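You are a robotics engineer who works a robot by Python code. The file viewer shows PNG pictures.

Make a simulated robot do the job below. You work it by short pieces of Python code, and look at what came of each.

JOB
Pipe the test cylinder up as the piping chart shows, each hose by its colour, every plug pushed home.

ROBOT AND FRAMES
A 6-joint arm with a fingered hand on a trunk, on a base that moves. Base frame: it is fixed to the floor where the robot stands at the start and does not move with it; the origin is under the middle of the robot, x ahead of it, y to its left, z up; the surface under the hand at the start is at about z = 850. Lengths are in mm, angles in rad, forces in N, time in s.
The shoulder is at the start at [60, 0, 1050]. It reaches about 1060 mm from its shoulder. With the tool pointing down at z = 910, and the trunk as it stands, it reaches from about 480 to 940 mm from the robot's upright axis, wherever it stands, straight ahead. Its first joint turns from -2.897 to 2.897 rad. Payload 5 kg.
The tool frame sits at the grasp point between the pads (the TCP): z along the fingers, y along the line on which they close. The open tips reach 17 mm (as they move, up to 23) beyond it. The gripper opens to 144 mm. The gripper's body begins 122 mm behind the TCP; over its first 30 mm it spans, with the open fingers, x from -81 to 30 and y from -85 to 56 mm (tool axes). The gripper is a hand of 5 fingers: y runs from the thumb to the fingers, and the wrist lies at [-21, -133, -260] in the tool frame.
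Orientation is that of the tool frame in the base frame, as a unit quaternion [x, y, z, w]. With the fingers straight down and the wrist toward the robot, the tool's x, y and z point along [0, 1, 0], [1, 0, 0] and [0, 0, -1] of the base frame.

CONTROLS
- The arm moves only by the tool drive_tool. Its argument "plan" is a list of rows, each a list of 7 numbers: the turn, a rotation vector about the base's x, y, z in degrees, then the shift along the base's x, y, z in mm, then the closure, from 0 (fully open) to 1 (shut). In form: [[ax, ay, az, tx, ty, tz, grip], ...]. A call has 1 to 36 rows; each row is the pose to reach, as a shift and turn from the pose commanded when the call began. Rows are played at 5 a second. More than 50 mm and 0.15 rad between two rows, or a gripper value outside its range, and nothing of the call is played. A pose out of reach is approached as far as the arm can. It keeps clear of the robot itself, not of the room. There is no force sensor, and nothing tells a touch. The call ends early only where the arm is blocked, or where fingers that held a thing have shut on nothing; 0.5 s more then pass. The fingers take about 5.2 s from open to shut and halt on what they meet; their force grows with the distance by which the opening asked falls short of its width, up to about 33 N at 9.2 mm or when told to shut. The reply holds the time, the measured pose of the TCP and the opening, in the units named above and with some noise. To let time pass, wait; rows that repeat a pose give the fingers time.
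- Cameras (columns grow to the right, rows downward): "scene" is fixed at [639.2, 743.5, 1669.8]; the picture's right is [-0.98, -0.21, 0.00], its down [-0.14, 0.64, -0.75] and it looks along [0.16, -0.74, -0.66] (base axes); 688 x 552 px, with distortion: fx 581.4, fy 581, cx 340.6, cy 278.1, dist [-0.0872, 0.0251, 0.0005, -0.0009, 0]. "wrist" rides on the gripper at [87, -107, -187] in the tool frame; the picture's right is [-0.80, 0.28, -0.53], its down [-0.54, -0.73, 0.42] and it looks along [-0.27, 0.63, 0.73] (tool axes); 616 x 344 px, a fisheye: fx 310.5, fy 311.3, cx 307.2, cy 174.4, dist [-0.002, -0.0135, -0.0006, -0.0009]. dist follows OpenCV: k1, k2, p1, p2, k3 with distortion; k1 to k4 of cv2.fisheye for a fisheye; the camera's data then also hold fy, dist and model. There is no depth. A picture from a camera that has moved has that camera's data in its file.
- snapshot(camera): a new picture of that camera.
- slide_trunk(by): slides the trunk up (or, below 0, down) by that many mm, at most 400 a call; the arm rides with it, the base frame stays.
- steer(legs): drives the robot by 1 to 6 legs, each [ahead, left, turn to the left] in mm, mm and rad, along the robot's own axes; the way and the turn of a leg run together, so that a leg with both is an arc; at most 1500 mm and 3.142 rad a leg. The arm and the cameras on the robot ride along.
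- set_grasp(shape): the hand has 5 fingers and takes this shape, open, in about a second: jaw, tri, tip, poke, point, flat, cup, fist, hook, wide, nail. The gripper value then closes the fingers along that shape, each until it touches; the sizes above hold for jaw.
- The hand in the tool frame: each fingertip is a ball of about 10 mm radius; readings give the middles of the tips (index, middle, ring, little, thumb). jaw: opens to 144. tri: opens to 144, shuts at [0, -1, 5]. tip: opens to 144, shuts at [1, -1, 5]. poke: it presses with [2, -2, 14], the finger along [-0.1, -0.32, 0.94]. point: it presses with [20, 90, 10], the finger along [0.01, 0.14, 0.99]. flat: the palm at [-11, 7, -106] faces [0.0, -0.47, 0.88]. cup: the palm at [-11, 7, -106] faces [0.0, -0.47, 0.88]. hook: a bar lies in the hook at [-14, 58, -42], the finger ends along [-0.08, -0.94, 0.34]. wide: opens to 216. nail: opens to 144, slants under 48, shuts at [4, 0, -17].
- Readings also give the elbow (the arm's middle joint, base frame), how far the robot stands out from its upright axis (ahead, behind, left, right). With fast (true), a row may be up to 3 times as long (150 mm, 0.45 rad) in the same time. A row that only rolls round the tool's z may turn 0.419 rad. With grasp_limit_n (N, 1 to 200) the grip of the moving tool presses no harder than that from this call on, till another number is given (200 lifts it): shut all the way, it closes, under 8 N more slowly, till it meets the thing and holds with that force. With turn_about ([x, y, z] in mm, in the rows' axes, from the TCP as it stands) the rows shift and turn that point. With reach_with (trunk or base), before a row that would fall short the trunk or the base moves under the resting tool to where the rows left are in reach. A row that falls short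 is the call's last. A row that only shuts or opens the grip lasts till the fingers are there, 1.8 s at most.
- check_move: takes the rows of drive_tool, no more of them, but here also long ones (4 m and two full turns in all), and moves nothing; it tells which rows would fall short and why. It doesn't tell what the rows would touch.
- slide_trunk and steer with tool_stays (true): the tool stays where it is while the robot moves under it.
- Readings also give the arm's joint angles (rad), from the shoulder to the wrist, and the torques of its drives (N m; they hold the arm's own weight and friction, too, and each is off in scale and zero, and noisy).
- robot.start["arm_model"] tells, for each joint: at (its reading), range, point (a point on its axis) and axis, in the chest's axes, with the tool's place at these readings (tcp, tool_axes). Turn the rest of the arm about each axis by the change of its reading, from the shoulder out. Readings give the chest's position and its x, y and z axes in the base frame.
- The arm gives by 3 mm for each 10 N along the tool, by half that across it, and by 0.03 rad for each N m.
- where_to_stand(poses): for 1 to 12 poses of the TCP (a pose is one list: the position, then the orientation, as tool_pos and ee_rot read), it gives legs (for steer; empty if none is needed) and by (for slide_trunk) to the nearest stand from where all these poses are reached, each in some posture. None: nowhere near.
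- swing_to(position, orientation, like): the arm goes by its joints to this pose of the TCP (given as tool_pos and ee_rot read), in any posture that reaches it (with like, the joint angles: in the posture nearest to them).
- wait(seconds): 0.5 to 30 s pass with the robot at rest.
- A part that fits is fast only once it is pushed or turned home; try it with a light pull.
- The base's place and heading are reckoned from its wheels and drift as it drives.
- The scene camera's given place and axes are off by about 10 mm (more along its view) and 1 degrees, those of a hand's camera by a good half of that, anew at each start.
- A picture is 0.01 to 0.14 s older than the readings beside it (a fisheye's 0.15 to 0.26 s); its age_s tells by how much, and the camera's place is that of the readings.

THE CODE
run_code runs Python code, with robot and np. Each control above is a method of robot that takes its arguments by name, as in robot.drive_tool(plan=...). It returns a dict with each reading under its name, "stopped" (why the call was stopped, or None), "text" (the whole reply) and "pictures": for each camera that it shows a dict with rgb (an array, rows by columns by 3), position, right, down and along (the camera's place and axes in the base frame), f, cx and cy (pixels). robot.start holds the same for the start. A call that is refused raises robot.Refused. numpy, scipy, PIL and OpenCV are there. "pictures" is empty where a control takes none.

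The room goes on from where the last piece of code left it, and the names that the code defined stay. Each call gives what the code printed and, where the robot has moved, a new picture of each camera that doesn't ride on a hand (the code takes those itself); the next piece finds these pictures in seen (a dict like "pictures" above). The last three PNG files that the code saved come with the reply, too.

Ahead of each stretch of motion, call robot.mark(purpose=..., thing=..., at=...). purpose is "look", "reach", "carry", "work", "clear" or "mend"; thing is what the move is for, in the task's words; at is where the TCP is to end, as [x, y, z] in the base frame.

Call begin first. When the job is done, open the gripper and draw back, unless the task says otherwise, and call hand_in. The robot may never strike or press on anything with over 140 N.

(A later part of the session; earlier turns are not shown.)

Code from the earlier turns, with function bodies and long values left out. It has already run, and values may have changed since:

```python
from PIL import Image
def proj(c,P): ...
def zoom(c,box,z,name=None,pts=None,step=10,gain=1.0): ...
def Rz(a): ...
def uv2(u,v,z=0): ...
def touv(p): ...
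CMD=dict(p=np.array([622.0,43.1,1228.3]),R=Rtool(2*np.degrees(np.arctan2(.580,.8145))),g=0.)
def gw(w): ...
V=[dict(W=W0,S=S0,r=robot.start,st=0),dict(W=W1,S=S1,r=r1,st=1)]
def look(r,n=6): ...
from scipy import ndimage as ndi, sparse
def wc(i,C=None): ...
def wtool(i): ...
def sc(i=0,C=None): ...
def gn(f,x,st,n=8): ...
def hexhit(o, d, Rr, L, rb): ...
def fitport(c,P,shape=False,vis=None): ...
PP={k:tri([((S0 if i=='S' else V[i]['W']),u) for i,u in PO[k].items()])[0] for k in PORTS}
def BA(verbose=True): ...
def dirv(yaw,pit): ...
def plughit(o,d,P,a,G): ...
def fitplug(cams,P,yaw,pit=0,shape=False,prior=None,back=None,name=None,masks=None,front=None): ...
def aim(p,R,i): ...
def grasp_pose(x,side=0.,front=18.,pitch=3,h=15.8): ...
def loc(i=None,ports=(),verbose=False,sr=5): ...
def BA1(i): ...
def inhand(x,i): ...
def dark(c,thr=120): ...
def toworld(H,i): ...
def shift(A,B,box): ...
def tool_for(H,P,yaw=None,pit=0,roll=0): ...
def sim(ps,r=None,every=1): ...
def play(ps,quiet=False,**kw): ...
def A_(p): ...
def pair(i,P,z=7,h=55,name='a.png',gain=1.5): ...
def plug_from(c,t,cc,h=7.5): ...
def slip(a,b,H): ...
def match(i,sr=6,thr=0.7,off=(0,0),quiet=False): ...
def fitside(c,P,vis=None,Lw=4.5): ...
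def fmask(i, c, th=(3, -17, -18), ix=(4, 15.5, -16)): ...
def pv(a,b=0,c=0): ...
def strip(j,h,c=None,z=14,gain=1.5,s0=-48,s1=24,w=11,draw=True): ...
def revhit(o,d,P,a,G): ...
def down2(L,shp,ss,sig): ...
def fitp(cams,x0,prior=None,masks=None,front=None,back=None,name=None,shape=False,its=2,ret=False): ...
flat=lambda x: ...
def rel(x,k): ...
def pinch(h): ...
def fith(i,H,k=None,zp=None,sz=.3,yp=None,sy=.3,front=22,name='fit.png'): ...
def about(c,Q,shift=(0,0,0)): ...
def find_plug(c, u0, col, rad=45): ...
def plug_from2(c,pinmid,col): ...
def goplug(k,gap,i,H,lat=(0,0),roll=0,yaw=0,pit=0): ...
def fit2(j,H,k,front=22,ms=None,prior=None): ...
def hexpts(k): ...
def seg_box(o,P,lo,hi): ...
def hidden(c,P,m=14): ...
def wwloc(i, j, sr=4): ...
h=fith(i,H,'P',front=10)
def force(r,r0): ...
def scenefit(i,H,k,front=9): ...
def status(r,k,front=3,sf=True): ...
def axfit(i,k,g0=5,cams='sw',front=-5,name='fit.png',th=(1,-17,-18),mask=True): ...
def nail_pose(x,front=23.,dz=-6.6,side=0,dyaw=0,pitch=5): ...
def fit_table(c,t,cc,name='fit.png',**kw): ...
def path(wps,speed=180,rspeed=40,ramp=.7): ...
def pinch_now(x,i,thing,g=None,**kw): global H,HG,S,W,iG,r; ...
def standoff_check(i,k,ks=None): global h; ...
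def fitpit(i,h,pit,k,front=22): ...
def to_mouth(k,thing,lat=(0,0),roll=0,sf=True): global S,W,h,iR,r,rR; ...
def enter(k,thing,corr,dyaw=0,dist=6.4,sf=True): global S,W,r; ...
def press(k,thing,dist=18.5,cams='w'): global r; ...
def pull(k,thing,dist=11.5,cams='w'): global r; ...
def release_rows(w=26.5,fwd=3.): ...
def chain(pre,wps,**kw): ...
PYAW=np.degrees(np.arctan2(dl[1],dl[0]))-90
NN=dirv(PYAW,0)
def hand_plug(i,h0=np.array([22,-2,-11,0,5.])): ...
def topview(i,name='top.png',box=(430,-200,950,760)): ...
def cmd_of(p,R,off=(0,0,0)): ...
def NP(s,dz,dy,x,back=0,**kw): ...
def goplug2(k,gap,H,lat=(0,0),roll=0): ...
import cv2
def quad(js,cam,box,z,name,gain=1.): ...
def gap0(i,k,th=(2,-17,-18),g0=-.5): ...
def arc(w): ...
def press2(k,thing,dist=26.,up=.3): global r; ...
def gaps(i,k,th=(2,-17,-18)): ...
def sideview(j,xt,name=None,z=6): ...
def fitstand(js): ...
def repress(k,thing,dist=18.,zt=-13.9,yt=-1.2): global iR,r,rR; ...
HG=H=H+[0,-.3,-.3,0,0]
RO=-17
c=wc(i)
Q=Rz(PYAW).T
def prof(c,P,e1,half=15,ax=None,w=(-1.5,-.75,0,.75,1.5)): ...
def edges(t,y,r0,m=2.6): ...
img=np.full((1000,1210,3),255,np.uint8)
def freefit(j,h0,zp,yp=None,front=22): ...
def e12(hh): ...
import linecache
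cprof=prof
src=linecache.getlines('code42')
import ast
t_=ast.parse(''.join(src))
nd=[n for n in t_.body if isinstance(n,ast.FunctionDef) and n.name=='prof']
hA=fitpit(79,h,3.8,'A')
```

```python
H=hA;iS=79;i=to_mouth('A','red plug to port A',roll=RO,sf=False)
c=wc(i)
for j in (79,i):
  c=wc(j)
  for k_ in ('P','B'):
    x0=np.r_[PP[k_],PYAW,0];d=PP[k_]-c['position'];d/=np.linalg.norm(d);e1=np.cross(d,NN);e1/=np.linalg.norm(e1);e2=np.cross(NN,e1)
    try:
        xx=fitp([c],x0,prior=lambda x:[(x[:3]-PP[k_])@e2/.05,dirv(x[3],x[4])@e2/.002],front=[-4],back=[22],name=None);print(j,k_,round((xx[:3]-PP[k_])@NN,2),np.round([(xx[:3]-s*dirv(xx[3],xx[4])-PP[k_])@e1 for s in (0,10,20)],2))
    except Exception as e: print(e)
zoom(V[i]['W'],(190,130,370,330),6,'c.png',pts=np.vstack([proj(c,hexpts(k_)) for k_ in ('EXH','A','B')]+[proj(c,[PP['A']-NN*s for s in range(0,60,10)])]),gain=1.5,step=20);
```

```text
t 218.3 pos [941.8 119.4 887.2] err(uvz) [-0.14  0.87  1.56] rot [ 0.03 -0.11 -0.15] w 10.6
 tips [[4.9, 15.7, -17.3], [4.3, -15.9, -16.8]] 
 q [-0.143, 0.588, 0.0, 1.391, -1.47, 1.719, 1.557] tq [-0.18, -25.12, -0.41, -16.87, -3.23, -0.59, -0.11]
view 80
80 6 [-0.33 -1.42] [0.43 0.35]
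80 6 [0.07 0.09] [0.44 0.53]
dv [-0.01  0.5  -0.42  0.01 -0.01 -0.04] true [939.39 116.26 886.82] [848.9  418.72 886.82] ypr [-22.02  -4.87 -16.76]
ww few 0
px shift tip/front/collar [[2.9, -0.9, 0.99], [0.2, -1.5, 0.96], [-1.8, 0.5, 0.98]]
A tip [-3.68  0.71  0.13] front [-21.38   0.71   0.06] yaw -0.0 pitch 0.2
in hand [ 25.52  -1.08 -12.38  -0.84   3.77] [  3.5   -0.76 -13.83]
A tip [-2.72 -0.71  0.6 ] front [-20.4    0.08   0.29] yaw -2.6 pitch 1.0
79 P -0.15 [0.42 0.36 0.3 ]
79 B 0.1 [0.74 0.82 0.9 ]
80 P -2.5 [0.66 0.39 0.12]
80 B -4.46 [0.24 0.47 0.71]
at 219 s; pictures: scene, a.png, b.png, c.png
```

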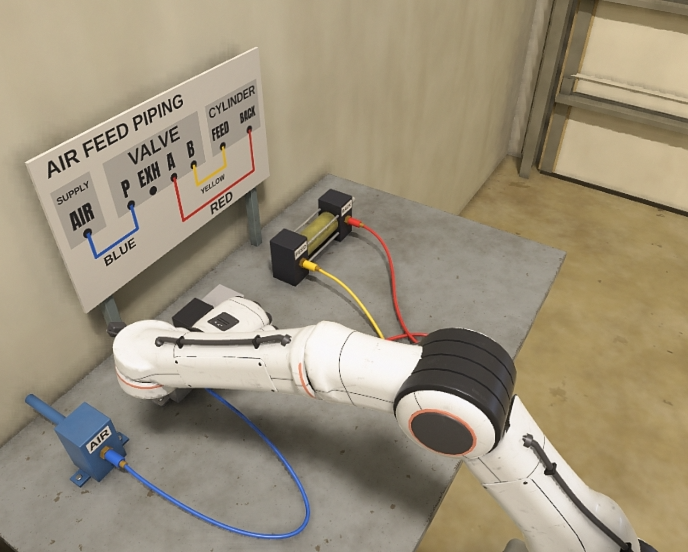

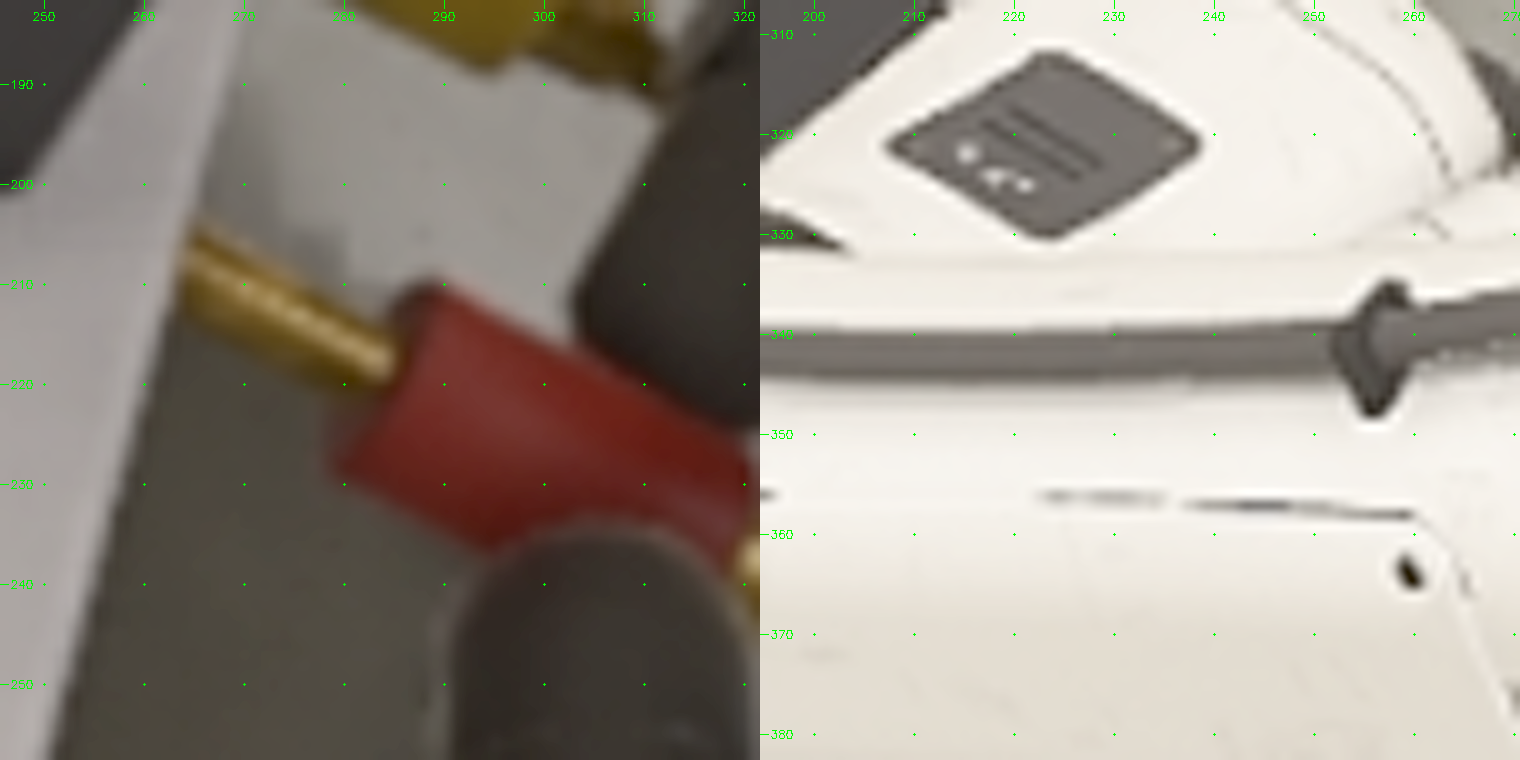

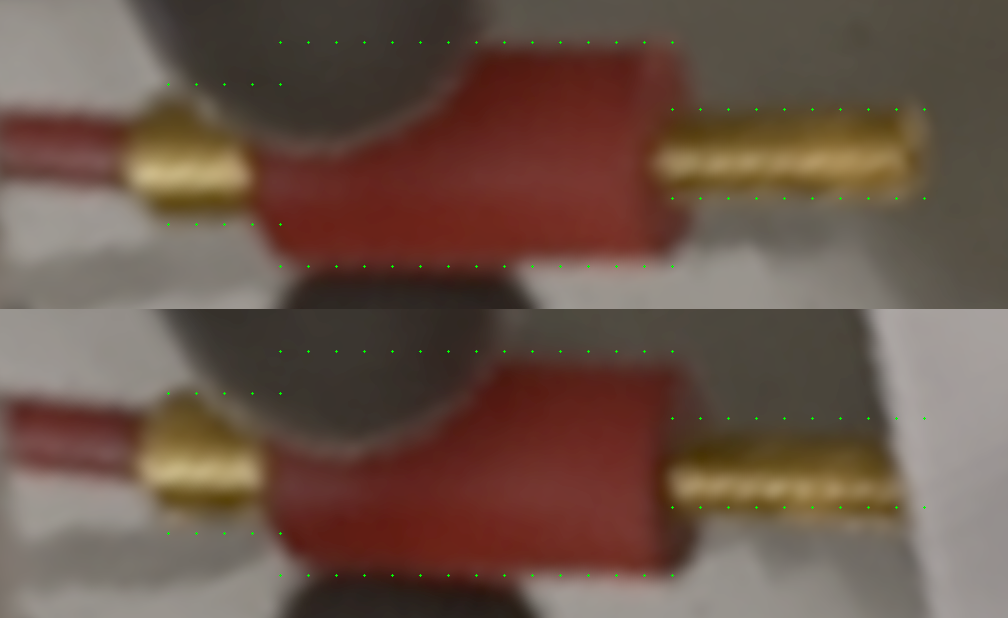

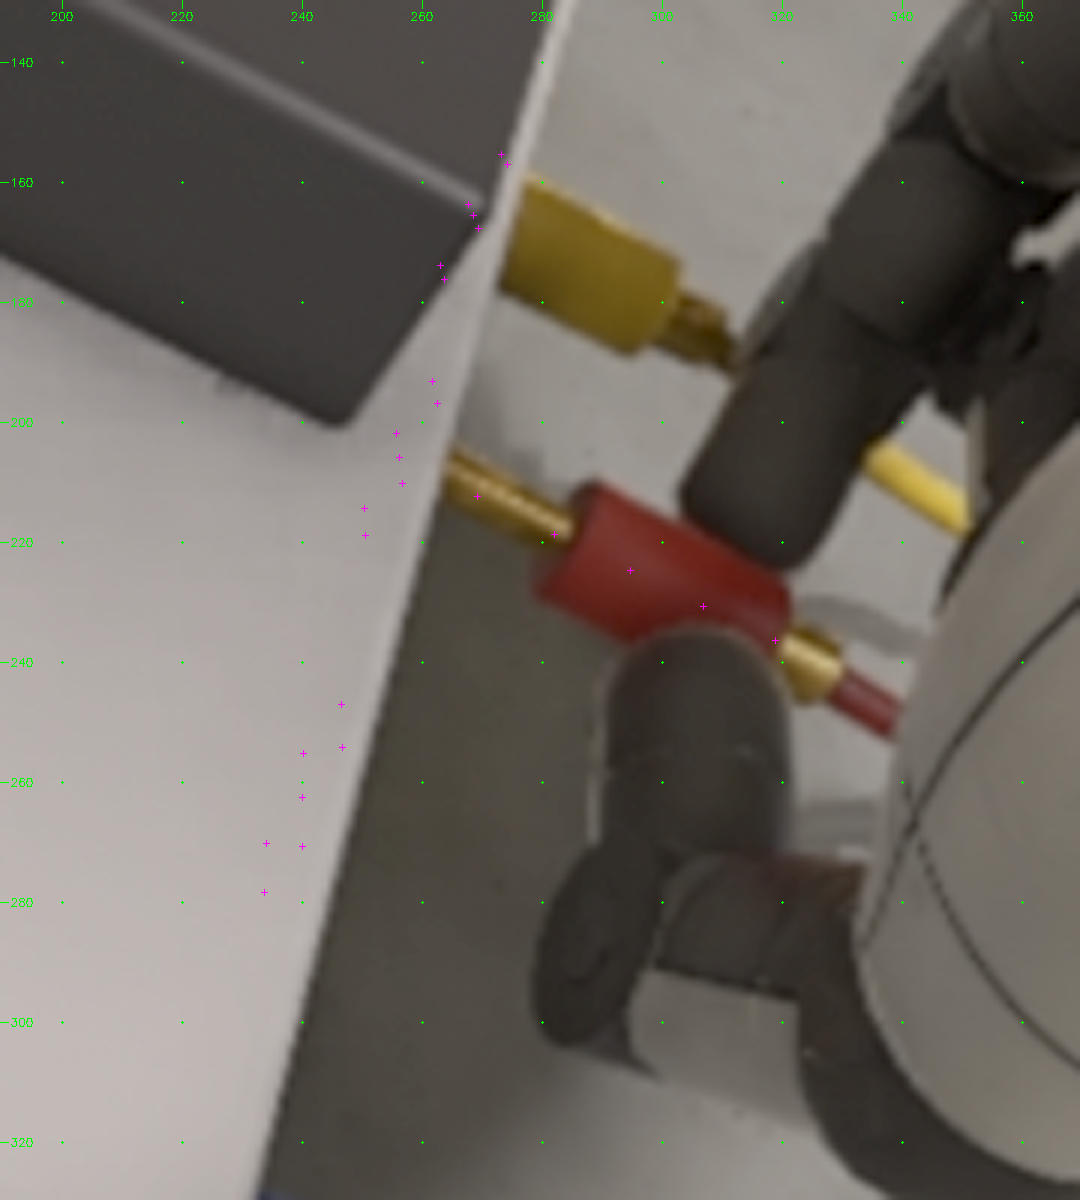

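```python
H=h;iS=i
p,R=goplug('A',19.6,iS,H,lat=(0,.15),roll=RO);print(Rz(PYAW).T@(p-CMD['p']))
robot.mark(purpose='carry',thing='red plug to port A',at=p.tolist())
r=play(path([(p,R,1.)],speed=10,rspeed=8,ramp=.3));S,W=look(r);i=loc();slip(iS,i,H);rel(toworld(H,i),'A');h=fitpit(i,H,H[4],'A',front=10);iR=i;rR=r
def nb(j):
    c=wc(j);out=[]
    for k_,s in (('B',-17),('A',-33)):
        d=PP[k_]-c['position'];d/=np.linalg.norm(d);e1=np.cross(d,NN);e1/=np.linalg.norm(e1)
        if k_=='A':
            fr=(toworld(h,j)[:3]-PP['A'])@NN
            for s,r0 in ((fr+7,3.1),(fr-4,7.85)):
                t,Y=cprof(c,PP[k_]+NN*s,e1);chn=(Y[:,0]-Y[:,2])/Y.sum(1);e=edges(t,chn,r0);out.append(('plug',round(s),e.mean().round(2),np.diff(e).round(1)[0]))
        else:
            t,Y=cprof(c,PP[k_]+NN*s,e1,w=np.arange(-5,5.1,1));chn=(Y[:,0]-Y[:,2])/Y.sum(1);e=edges(t,chn,7.85);e2=edges(t,-Y[:,2],7.85);out.append((k_,e.mean().round(2),e2.mean().round(2)))
    print(j,[tuple(float(a) if not isinstance(a,str) else a for a in o) for o in out])
for j in (79,80,i): nb(j)
c=wc(i);zoom(V[i]['W'],(230,140,350,260),9,'c.png',pts=np.vstack([proj(c,[PP[k_]-NN*s for s in range(0,60,10)]) for k_ in 'AB']),gain=1.5,step=20);
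```

```text
[ 0.75 -1.22  0.32]
t 219.9 pos [942.5 118.  886.9] err(uvz) [0.25 1.01 0.95] rot [ 0.07 -0.06 -0.14] w 10.7
 tips [[4.9, 15.7, -17.3], [4.3, -15.9, -16.8]] 
 q [-0.14, 0.572, 0.0, 1.414, -1.464, 1.679, 1.539] tq [0.16, -25.45, -0.06, -17.21, -3.34, -0.53, -0.15]
view 81
81 5 [ 0.19 -1.24] [0.27 0.72]
81 5 [ 0.15 -0.03] [0.29 0.72]
dv [-0.19  0.26 -0.27  0.02  0.   -0.09] true [939.84 114.43 886.81] [849.93 417.14 886.81] ypr [-19.45  -3.83 -16.91]
px shift tip/front/collar [[-0.8, -1.4, 0.99], [0.3, 0.1, 0.99], [0.2, 0.1, 0.99]]
A tip [-1.6  -0.36 -0.19] front [-19.3   -0.36  -0.18] yaw 0.0 pitch -0.0
in hand [ 25.21  -0.63 -12.38   0.23   3.76] [  3.5   -0.72 -13.8 ]
A tip [-1.92 -1.11  0.02] front [-19.62  -0.8   -0.07] yaw -1.0 pitch 0.3
79 [('B', 0.82, 0.52), ('plug', -51.0, -1.62, 5.9), ('plug', -62.0, -1.18, 14.7)]
80 [('B', 0.37, 0.16), ('plug', -14.0, 0.15, 5.0), ('plug', -25.0, -0.03, 14.5)]
81 [('B', 0.24, 0.06), ('plug', -13.0, 0.34, 5.6), ('plug', -24.0, 0.36, 14.5)]
at 220 s; pictures: scene, c.png
```

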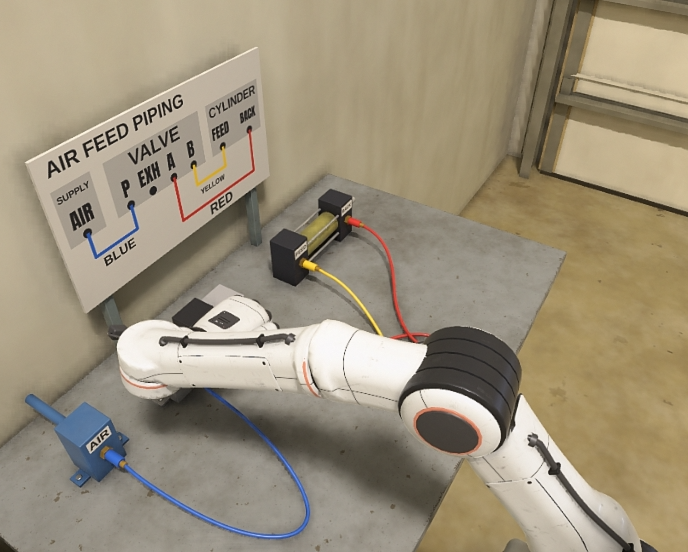

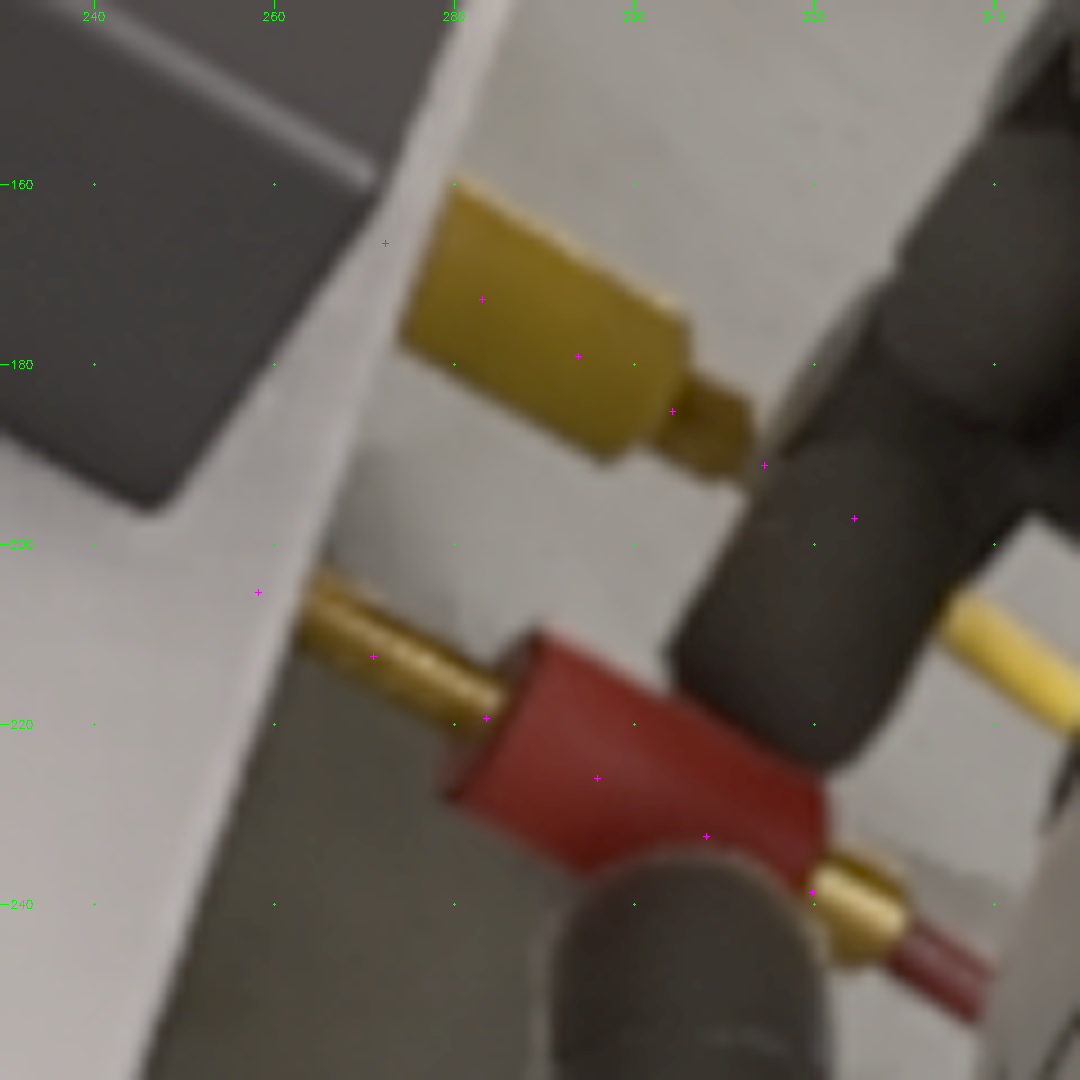

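```python
H=h;i=enter('A','red plug into port A',(1.05,-.2),0,dist=5.2,sf=False)
```

```text
t 221.7 pos [947.3 117.1 887.4] err(uvz) [-0.13  0.74  1.65] rot [ 0.07 -0.06 -0.14] w 10.7
 tips [[3.4, 15.1, -16.0], [4.3, -15.9, -16.8]] 
 q [-0.138, 0.586, 0.0, 1.391, -1.466, 1.686, 1.527] tq [-0.17, -25.74, -0.11, -16.86, -3.55, -0.6, -0.15]
view 82
ww few 0
px shift tip/front/collar [[5.0, 5.0, 0.81], [-0.2, 0.6, 0.96], [0.3, 0.0, 0.99]]
push force (in,left,up) [ 0.1 -0.1  0.3]
A tip [ 3.14 -0.64  0.83] front [-14.56  -0.36   0.73] yaw -0.9 pitch 0.3
at 222 s; pictures: scene, a.png, b.png
```

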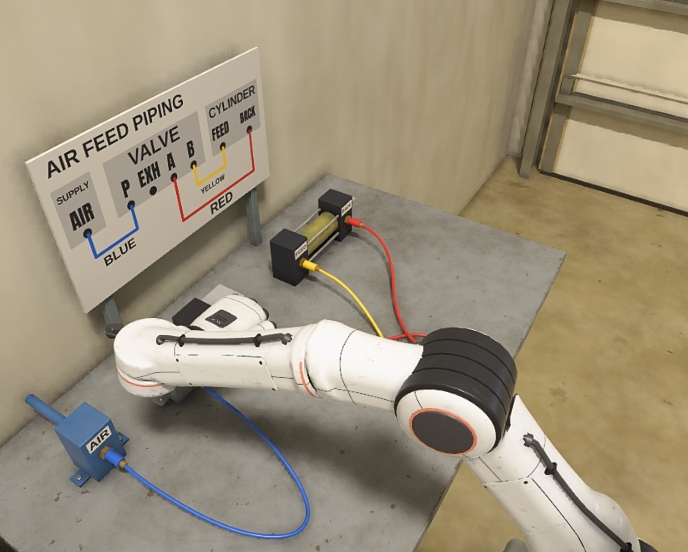

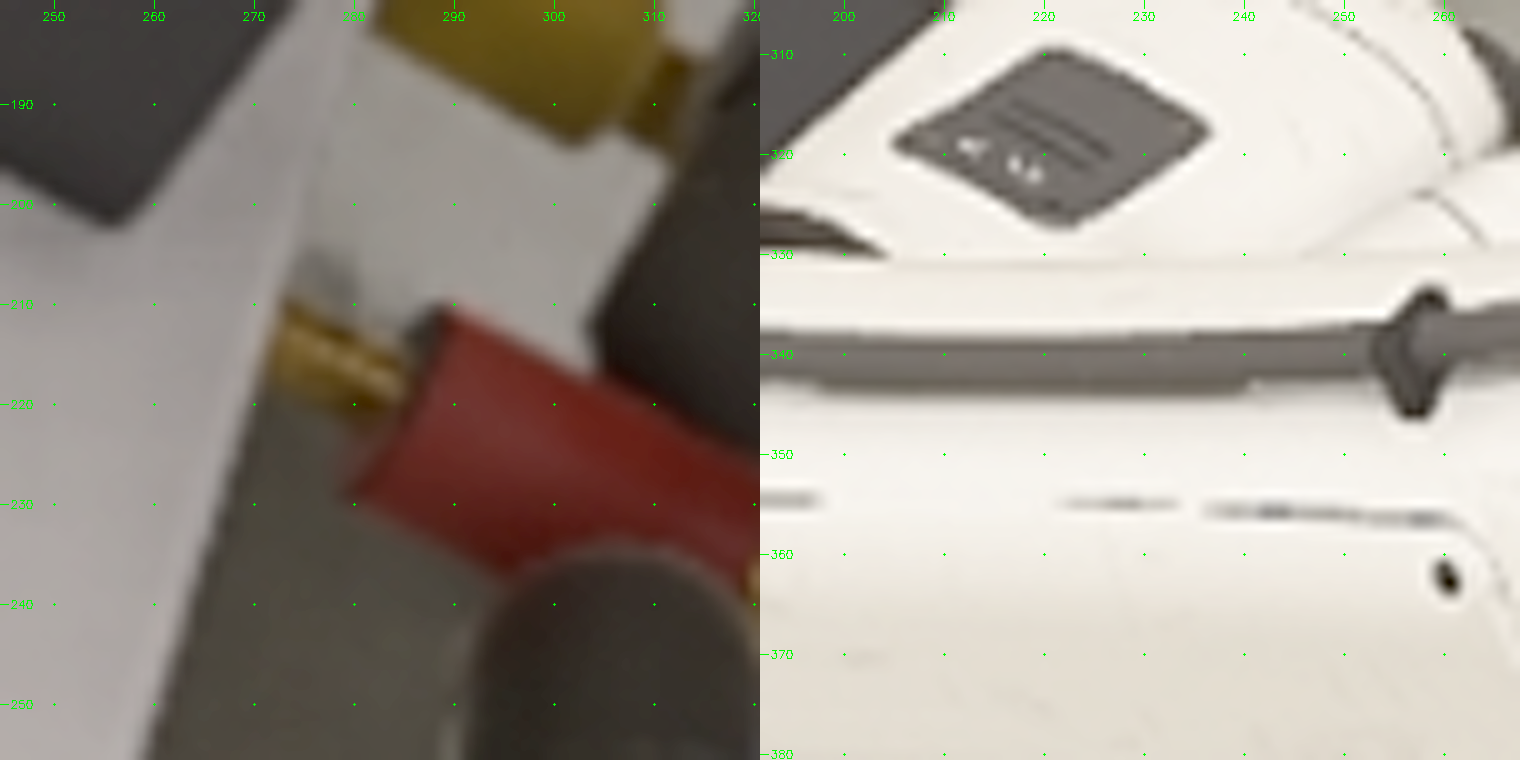

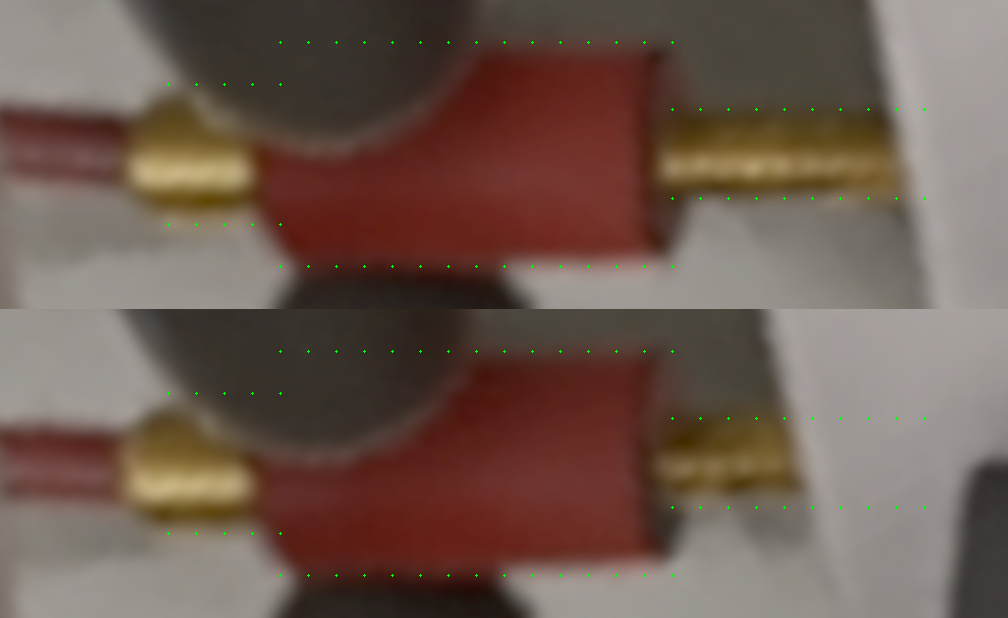

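```python
p0=CMD['p'].copy();R=CMD['R'];dist=26.8;robot.mark(purpose='work',thing='red plug into port A',at=(p0+pv(dist)).tolist())
r=play([(p0+pv(s*dist,min(1,3*s)*.3,-min(1,3*s)*.3),R,1.) for s in (.06,.16,.29,.42,.55,.67,.78,.88,.96,1)],grasp_limit_n=33);i=status(r,'A',sf=False)
for g0 in (-1,2,5): axfit(i,'A',g0,'w',front=-16,th=(2,-17,-18),name=None)
c=wc(i);zoom(V[i]['W'],(260,160,370,270),9,'c.png',pts=np.vstack([proj(c,[PP[k_]-NN*s for s in (0,28,36)]) for k_ in 'AB']),gain=1.7,step=20);
```

```text
t 224.0 pos [965.2 110.4 887.5] err(uvz) [-7.82  0.25  2.05] rot [ 0.09 -0.63 -0.76] w 8.8
 tips [[3.4, 15.1, -16.0], [-0.7, -14.0, -18.6]] 
 q [-0.134, 0.654, 0.0, 1.286, -1.471, 1.716, 1.494] tq [-4.17, -26.24, -0.57, -24.23, -6.2, -7.69, 1.0]
view 83
ww few 0
px shift tip/front/collar [[-5.0, 5.0, 0.03], [5.0, 5.0, -0.01], [5.0, -0.4, 0.95]]
push force (in,left,up) [32.3  0.3 -2.6]
A tip [22.36 -1.12  1.2 ] front [ 4.67 -0.62  0.95] yaw -1.6 pitch 0.8
83 w A tip [17.73  0.3  -0.03] front [ 0.04 -0.35  0.12] yaw 2.1 pitch -0.5
83 w A tip [17.7   0.31 -0.03] front [ 0.01 -0.35  0.11] yaw 2.1 pitch -0.4
83 w A tip [11.77 -0.02  0.02] front [-5.93  0.04  0.02] yaw -0.2 pitch 0.0
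at 224 s; pictures: scene, a.png, c.png
```

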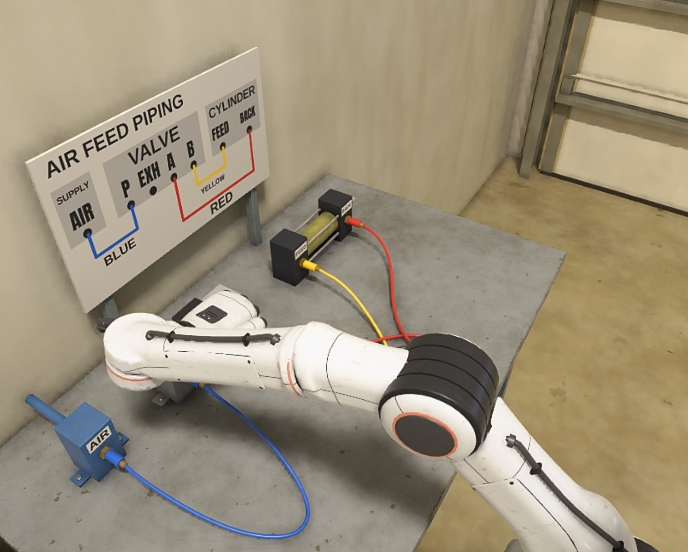

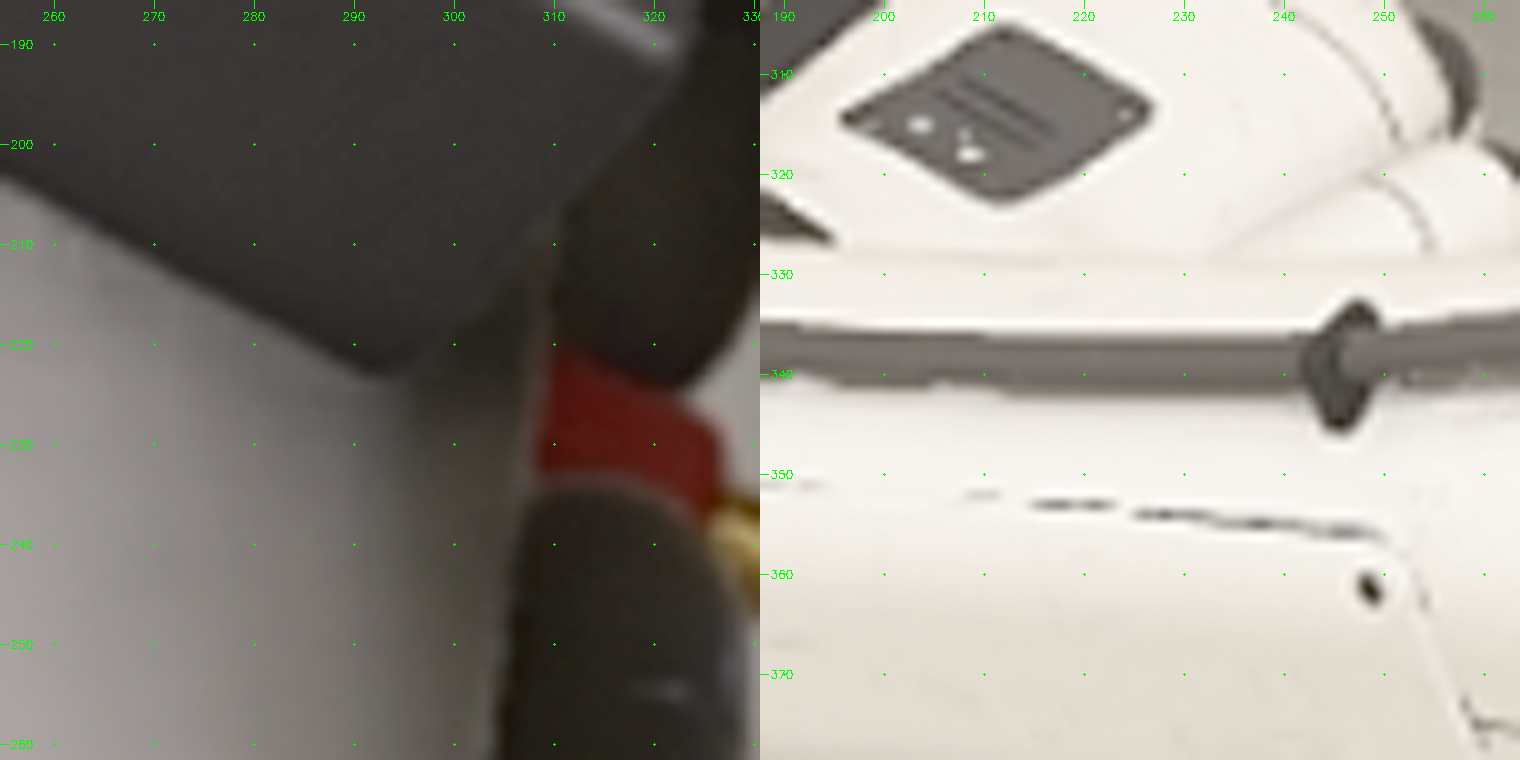

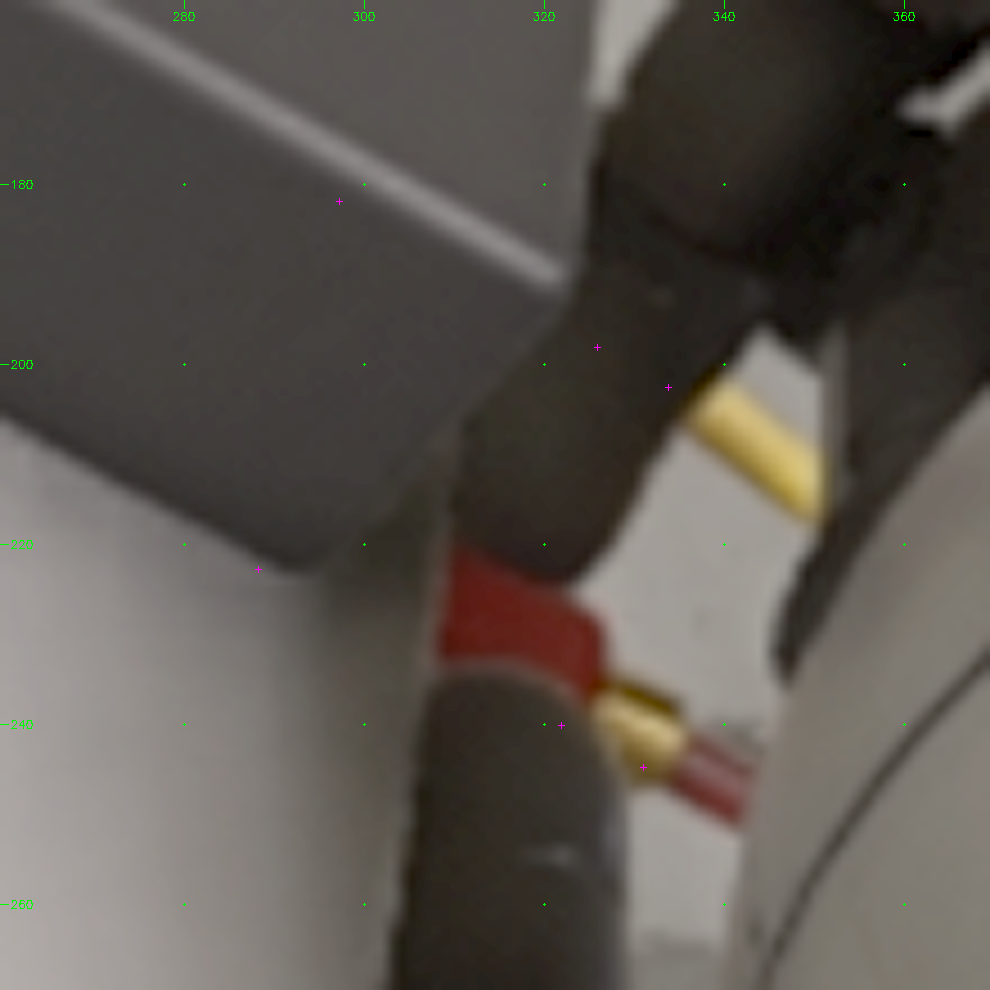

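```python
i=pull('A','red plug in port A',dist=13.2,cams='')
for g0 in (-1,2): axfit(i,'A',g0,'w',front=-16,th=(2,-17,-18),name=None)
c=wc(i);zoom(V[i]['W'],(260,160,370,270),9,'c.png',pts=np.vstack([proj(c,[PP[k_]-NN*s for s in (0,28,36)]) for k_ in 'AB']),gain=1.7,step=20);
```

```text
t 225.2 pos [962.7 111.7 887. ] err(uvz) [2.59 0.53 1.55] rot [ 0.05 -0.16 -0.01] w 8.9
 tips [[3.4, 15.1, -16.0], [1.8, -13.5, -19.2]] 
 q [-0.136, 0.632, 0.0, 1.321, -1.471, 1.7, 1.501] tq [0.47, -25.02, -0.23, -14.21, -2.2, 1.47, -0.8]
view 84
ww few 0
px shift tip/front/collar [[-5.0, 5.0, 0.14], [2.1, 3.8, 0.11], [3.3, 0.3, 0.94]]
push force (in,left,up) [-10.1   1.3  -0.1]
A tip [19.72 -0.32  0.52] front [ 2.02 -0.06  0.39] yaw -0.8 pitch 0.4
84 w A tip [18.06  0.01  0.01] front [ 0.36 -0.06  0.03] yaw 0.2 pitch -0.1
84 w A tip [17.96 -0.04  0.03] front [ 0.26 -0.08  0.04] yaw 0.2 pitch -0.0
at 225 s; pictures: scene, a.png, c.png
```

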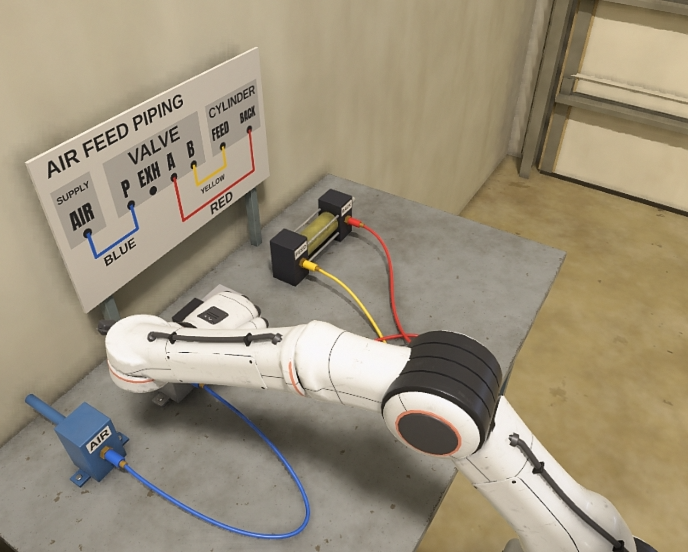

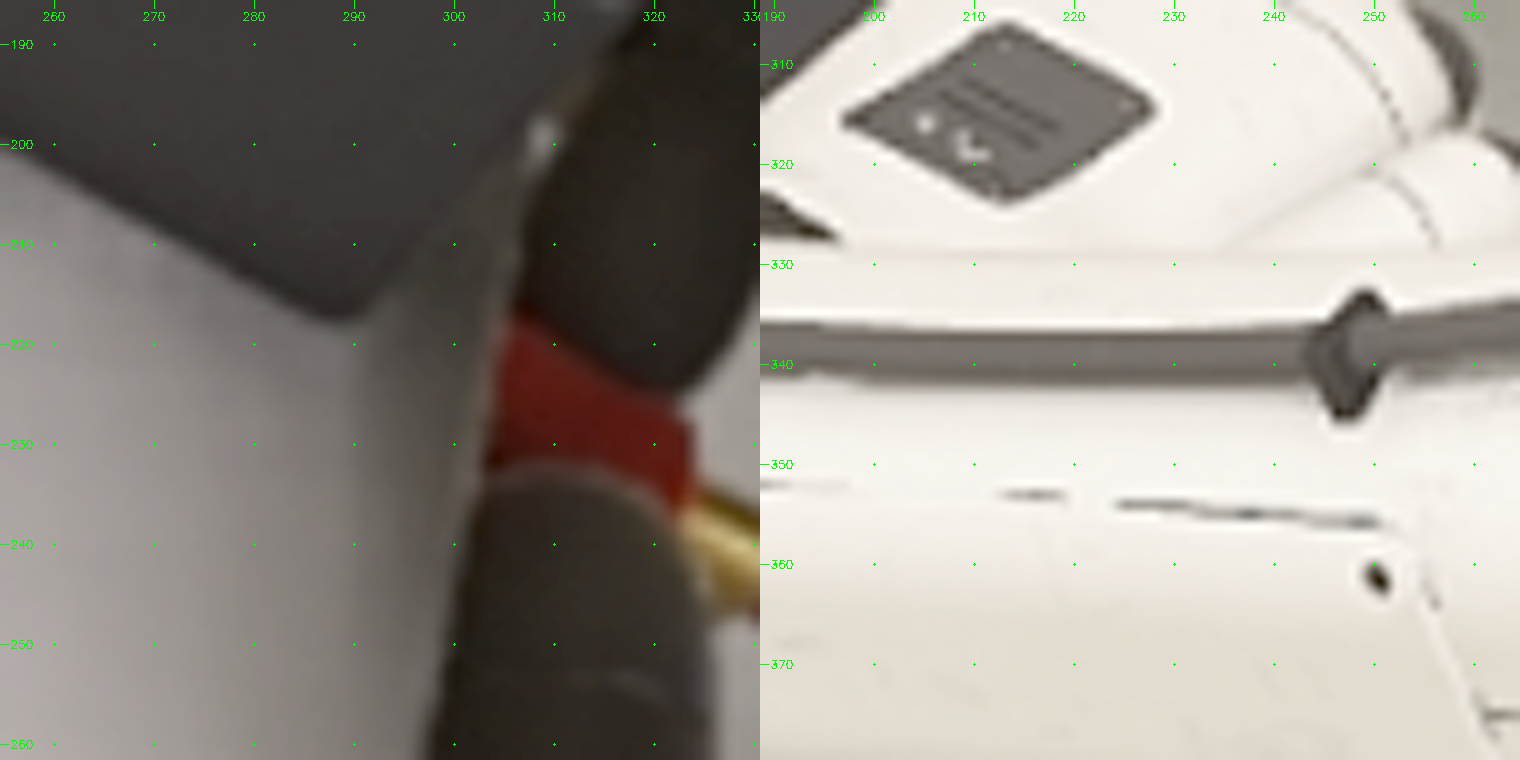

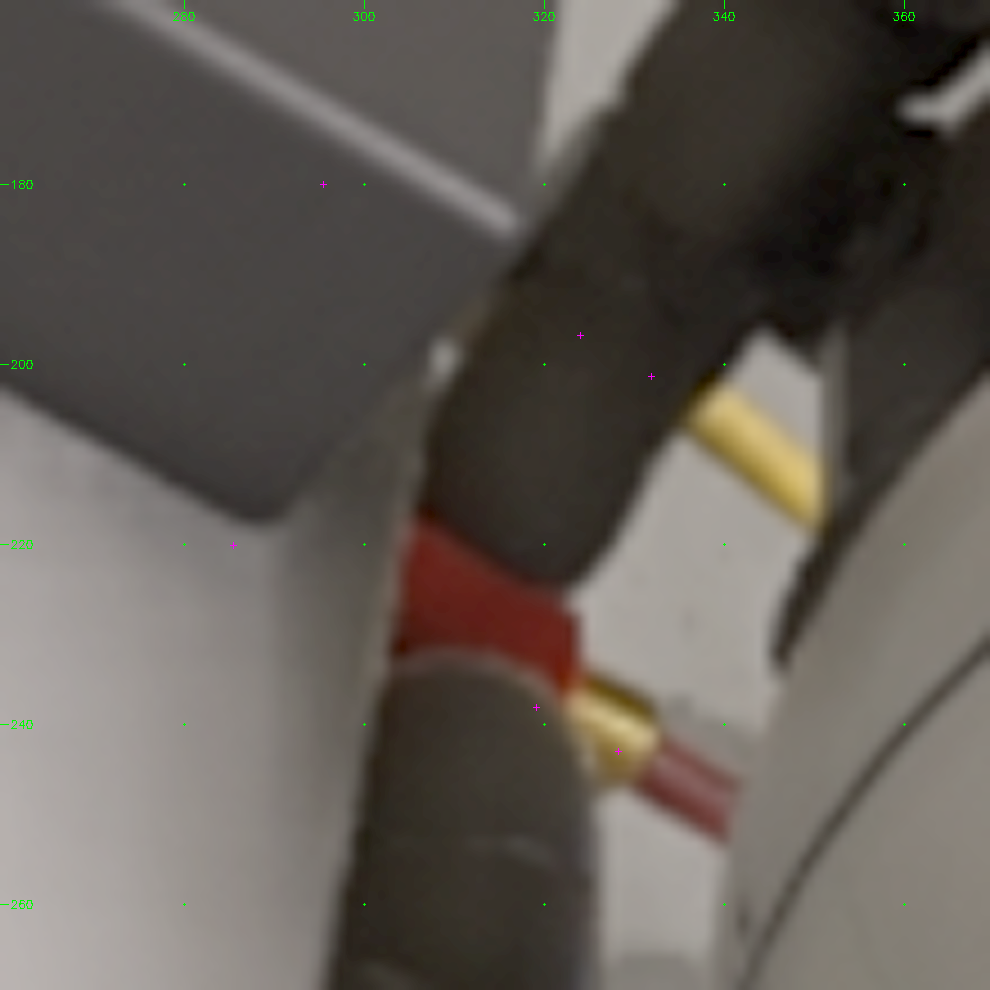

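```python
g=gw(23.5);R=CMD['R'];p0=CMD['p']+pv(3)
ps=chain(release_rows(23.5,3),[(p0-R[:,2]*24+pv(-3),R,g,50),(p0+pv(-62,16,58),R,gw(34))],speed=110,rspeed=42,ramp=.5)
robot.mark(purpose='clear',thing='red plug in port A',at=ps[-1][0].tolist())
r=play(ps,grasp_limit_n=12);S,W=look(r);i=loc()
for k_ in ('P','A','B','FEED','BACK'):
    try: axfit(i,k_,1,'w',front=2,name=None,mask=False)
    except Exception as e: print(k_,e)
zoom(V[i]['W'],(0,0,616,344),2.4,'b.png',gain=1.2,step=1000);zoom(V[i]['W'],(120,140,290,344),6,'a.png',gain=1.3,step=1000);
```

```text
t 228.6 pos [910.7 148.3 943.9] err(uvz) [0.29 1.43 0.45] rot [ 0.05 -0.17 -0.12] w 32.2
 tips [[3.3, 26.9, -15.5], [3.1, -27.7, -17.9]] 
 q [-0.18, 0.419, 0.0, 1.501, -1.485, 1.772, 1.466] tq [-0.36, -22.7, 0.16, -17.23, -3.55, -0.59, -0.33]
view 85
85 29 [ 0.21 -0.07] [0.38 0.37]
85 28 [-0.    0.07] [0.4  0.33]
dv [-0.33  0.13 -0.27 -0.05 -0.01  0.01] true [907.87 144.51 943.92] [809.84 435.04 943.92] ypr [-19.34  -3.98 -16.97]
85 w P tip [17.66 -0.21  0.07] front [-0.04 -0.17  0.  ] yaw -0.1 pitch 0.2
85 w A tip [17.43 -0.04 -0.03] front [-0.27  0.22 -0.13] yaw -0.8 pitch 0.3
85 w B tip [17.44 -0.09  0.12] front [-0.26 -0.13  0.08] yaw 0.1 pitch 0.1
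85 w FEED tip [17.17  0.05  0.08] front [-0.52 -0.15  0.17] yaw 0.6 pitch -0.3
85 w BACK tip [16.87 -0.01  0.03] front [-0.83 -0.01  0.03] yaw -0.0 pitch 0.0
at 229 s; pictures: scene, b.png, a.png
```

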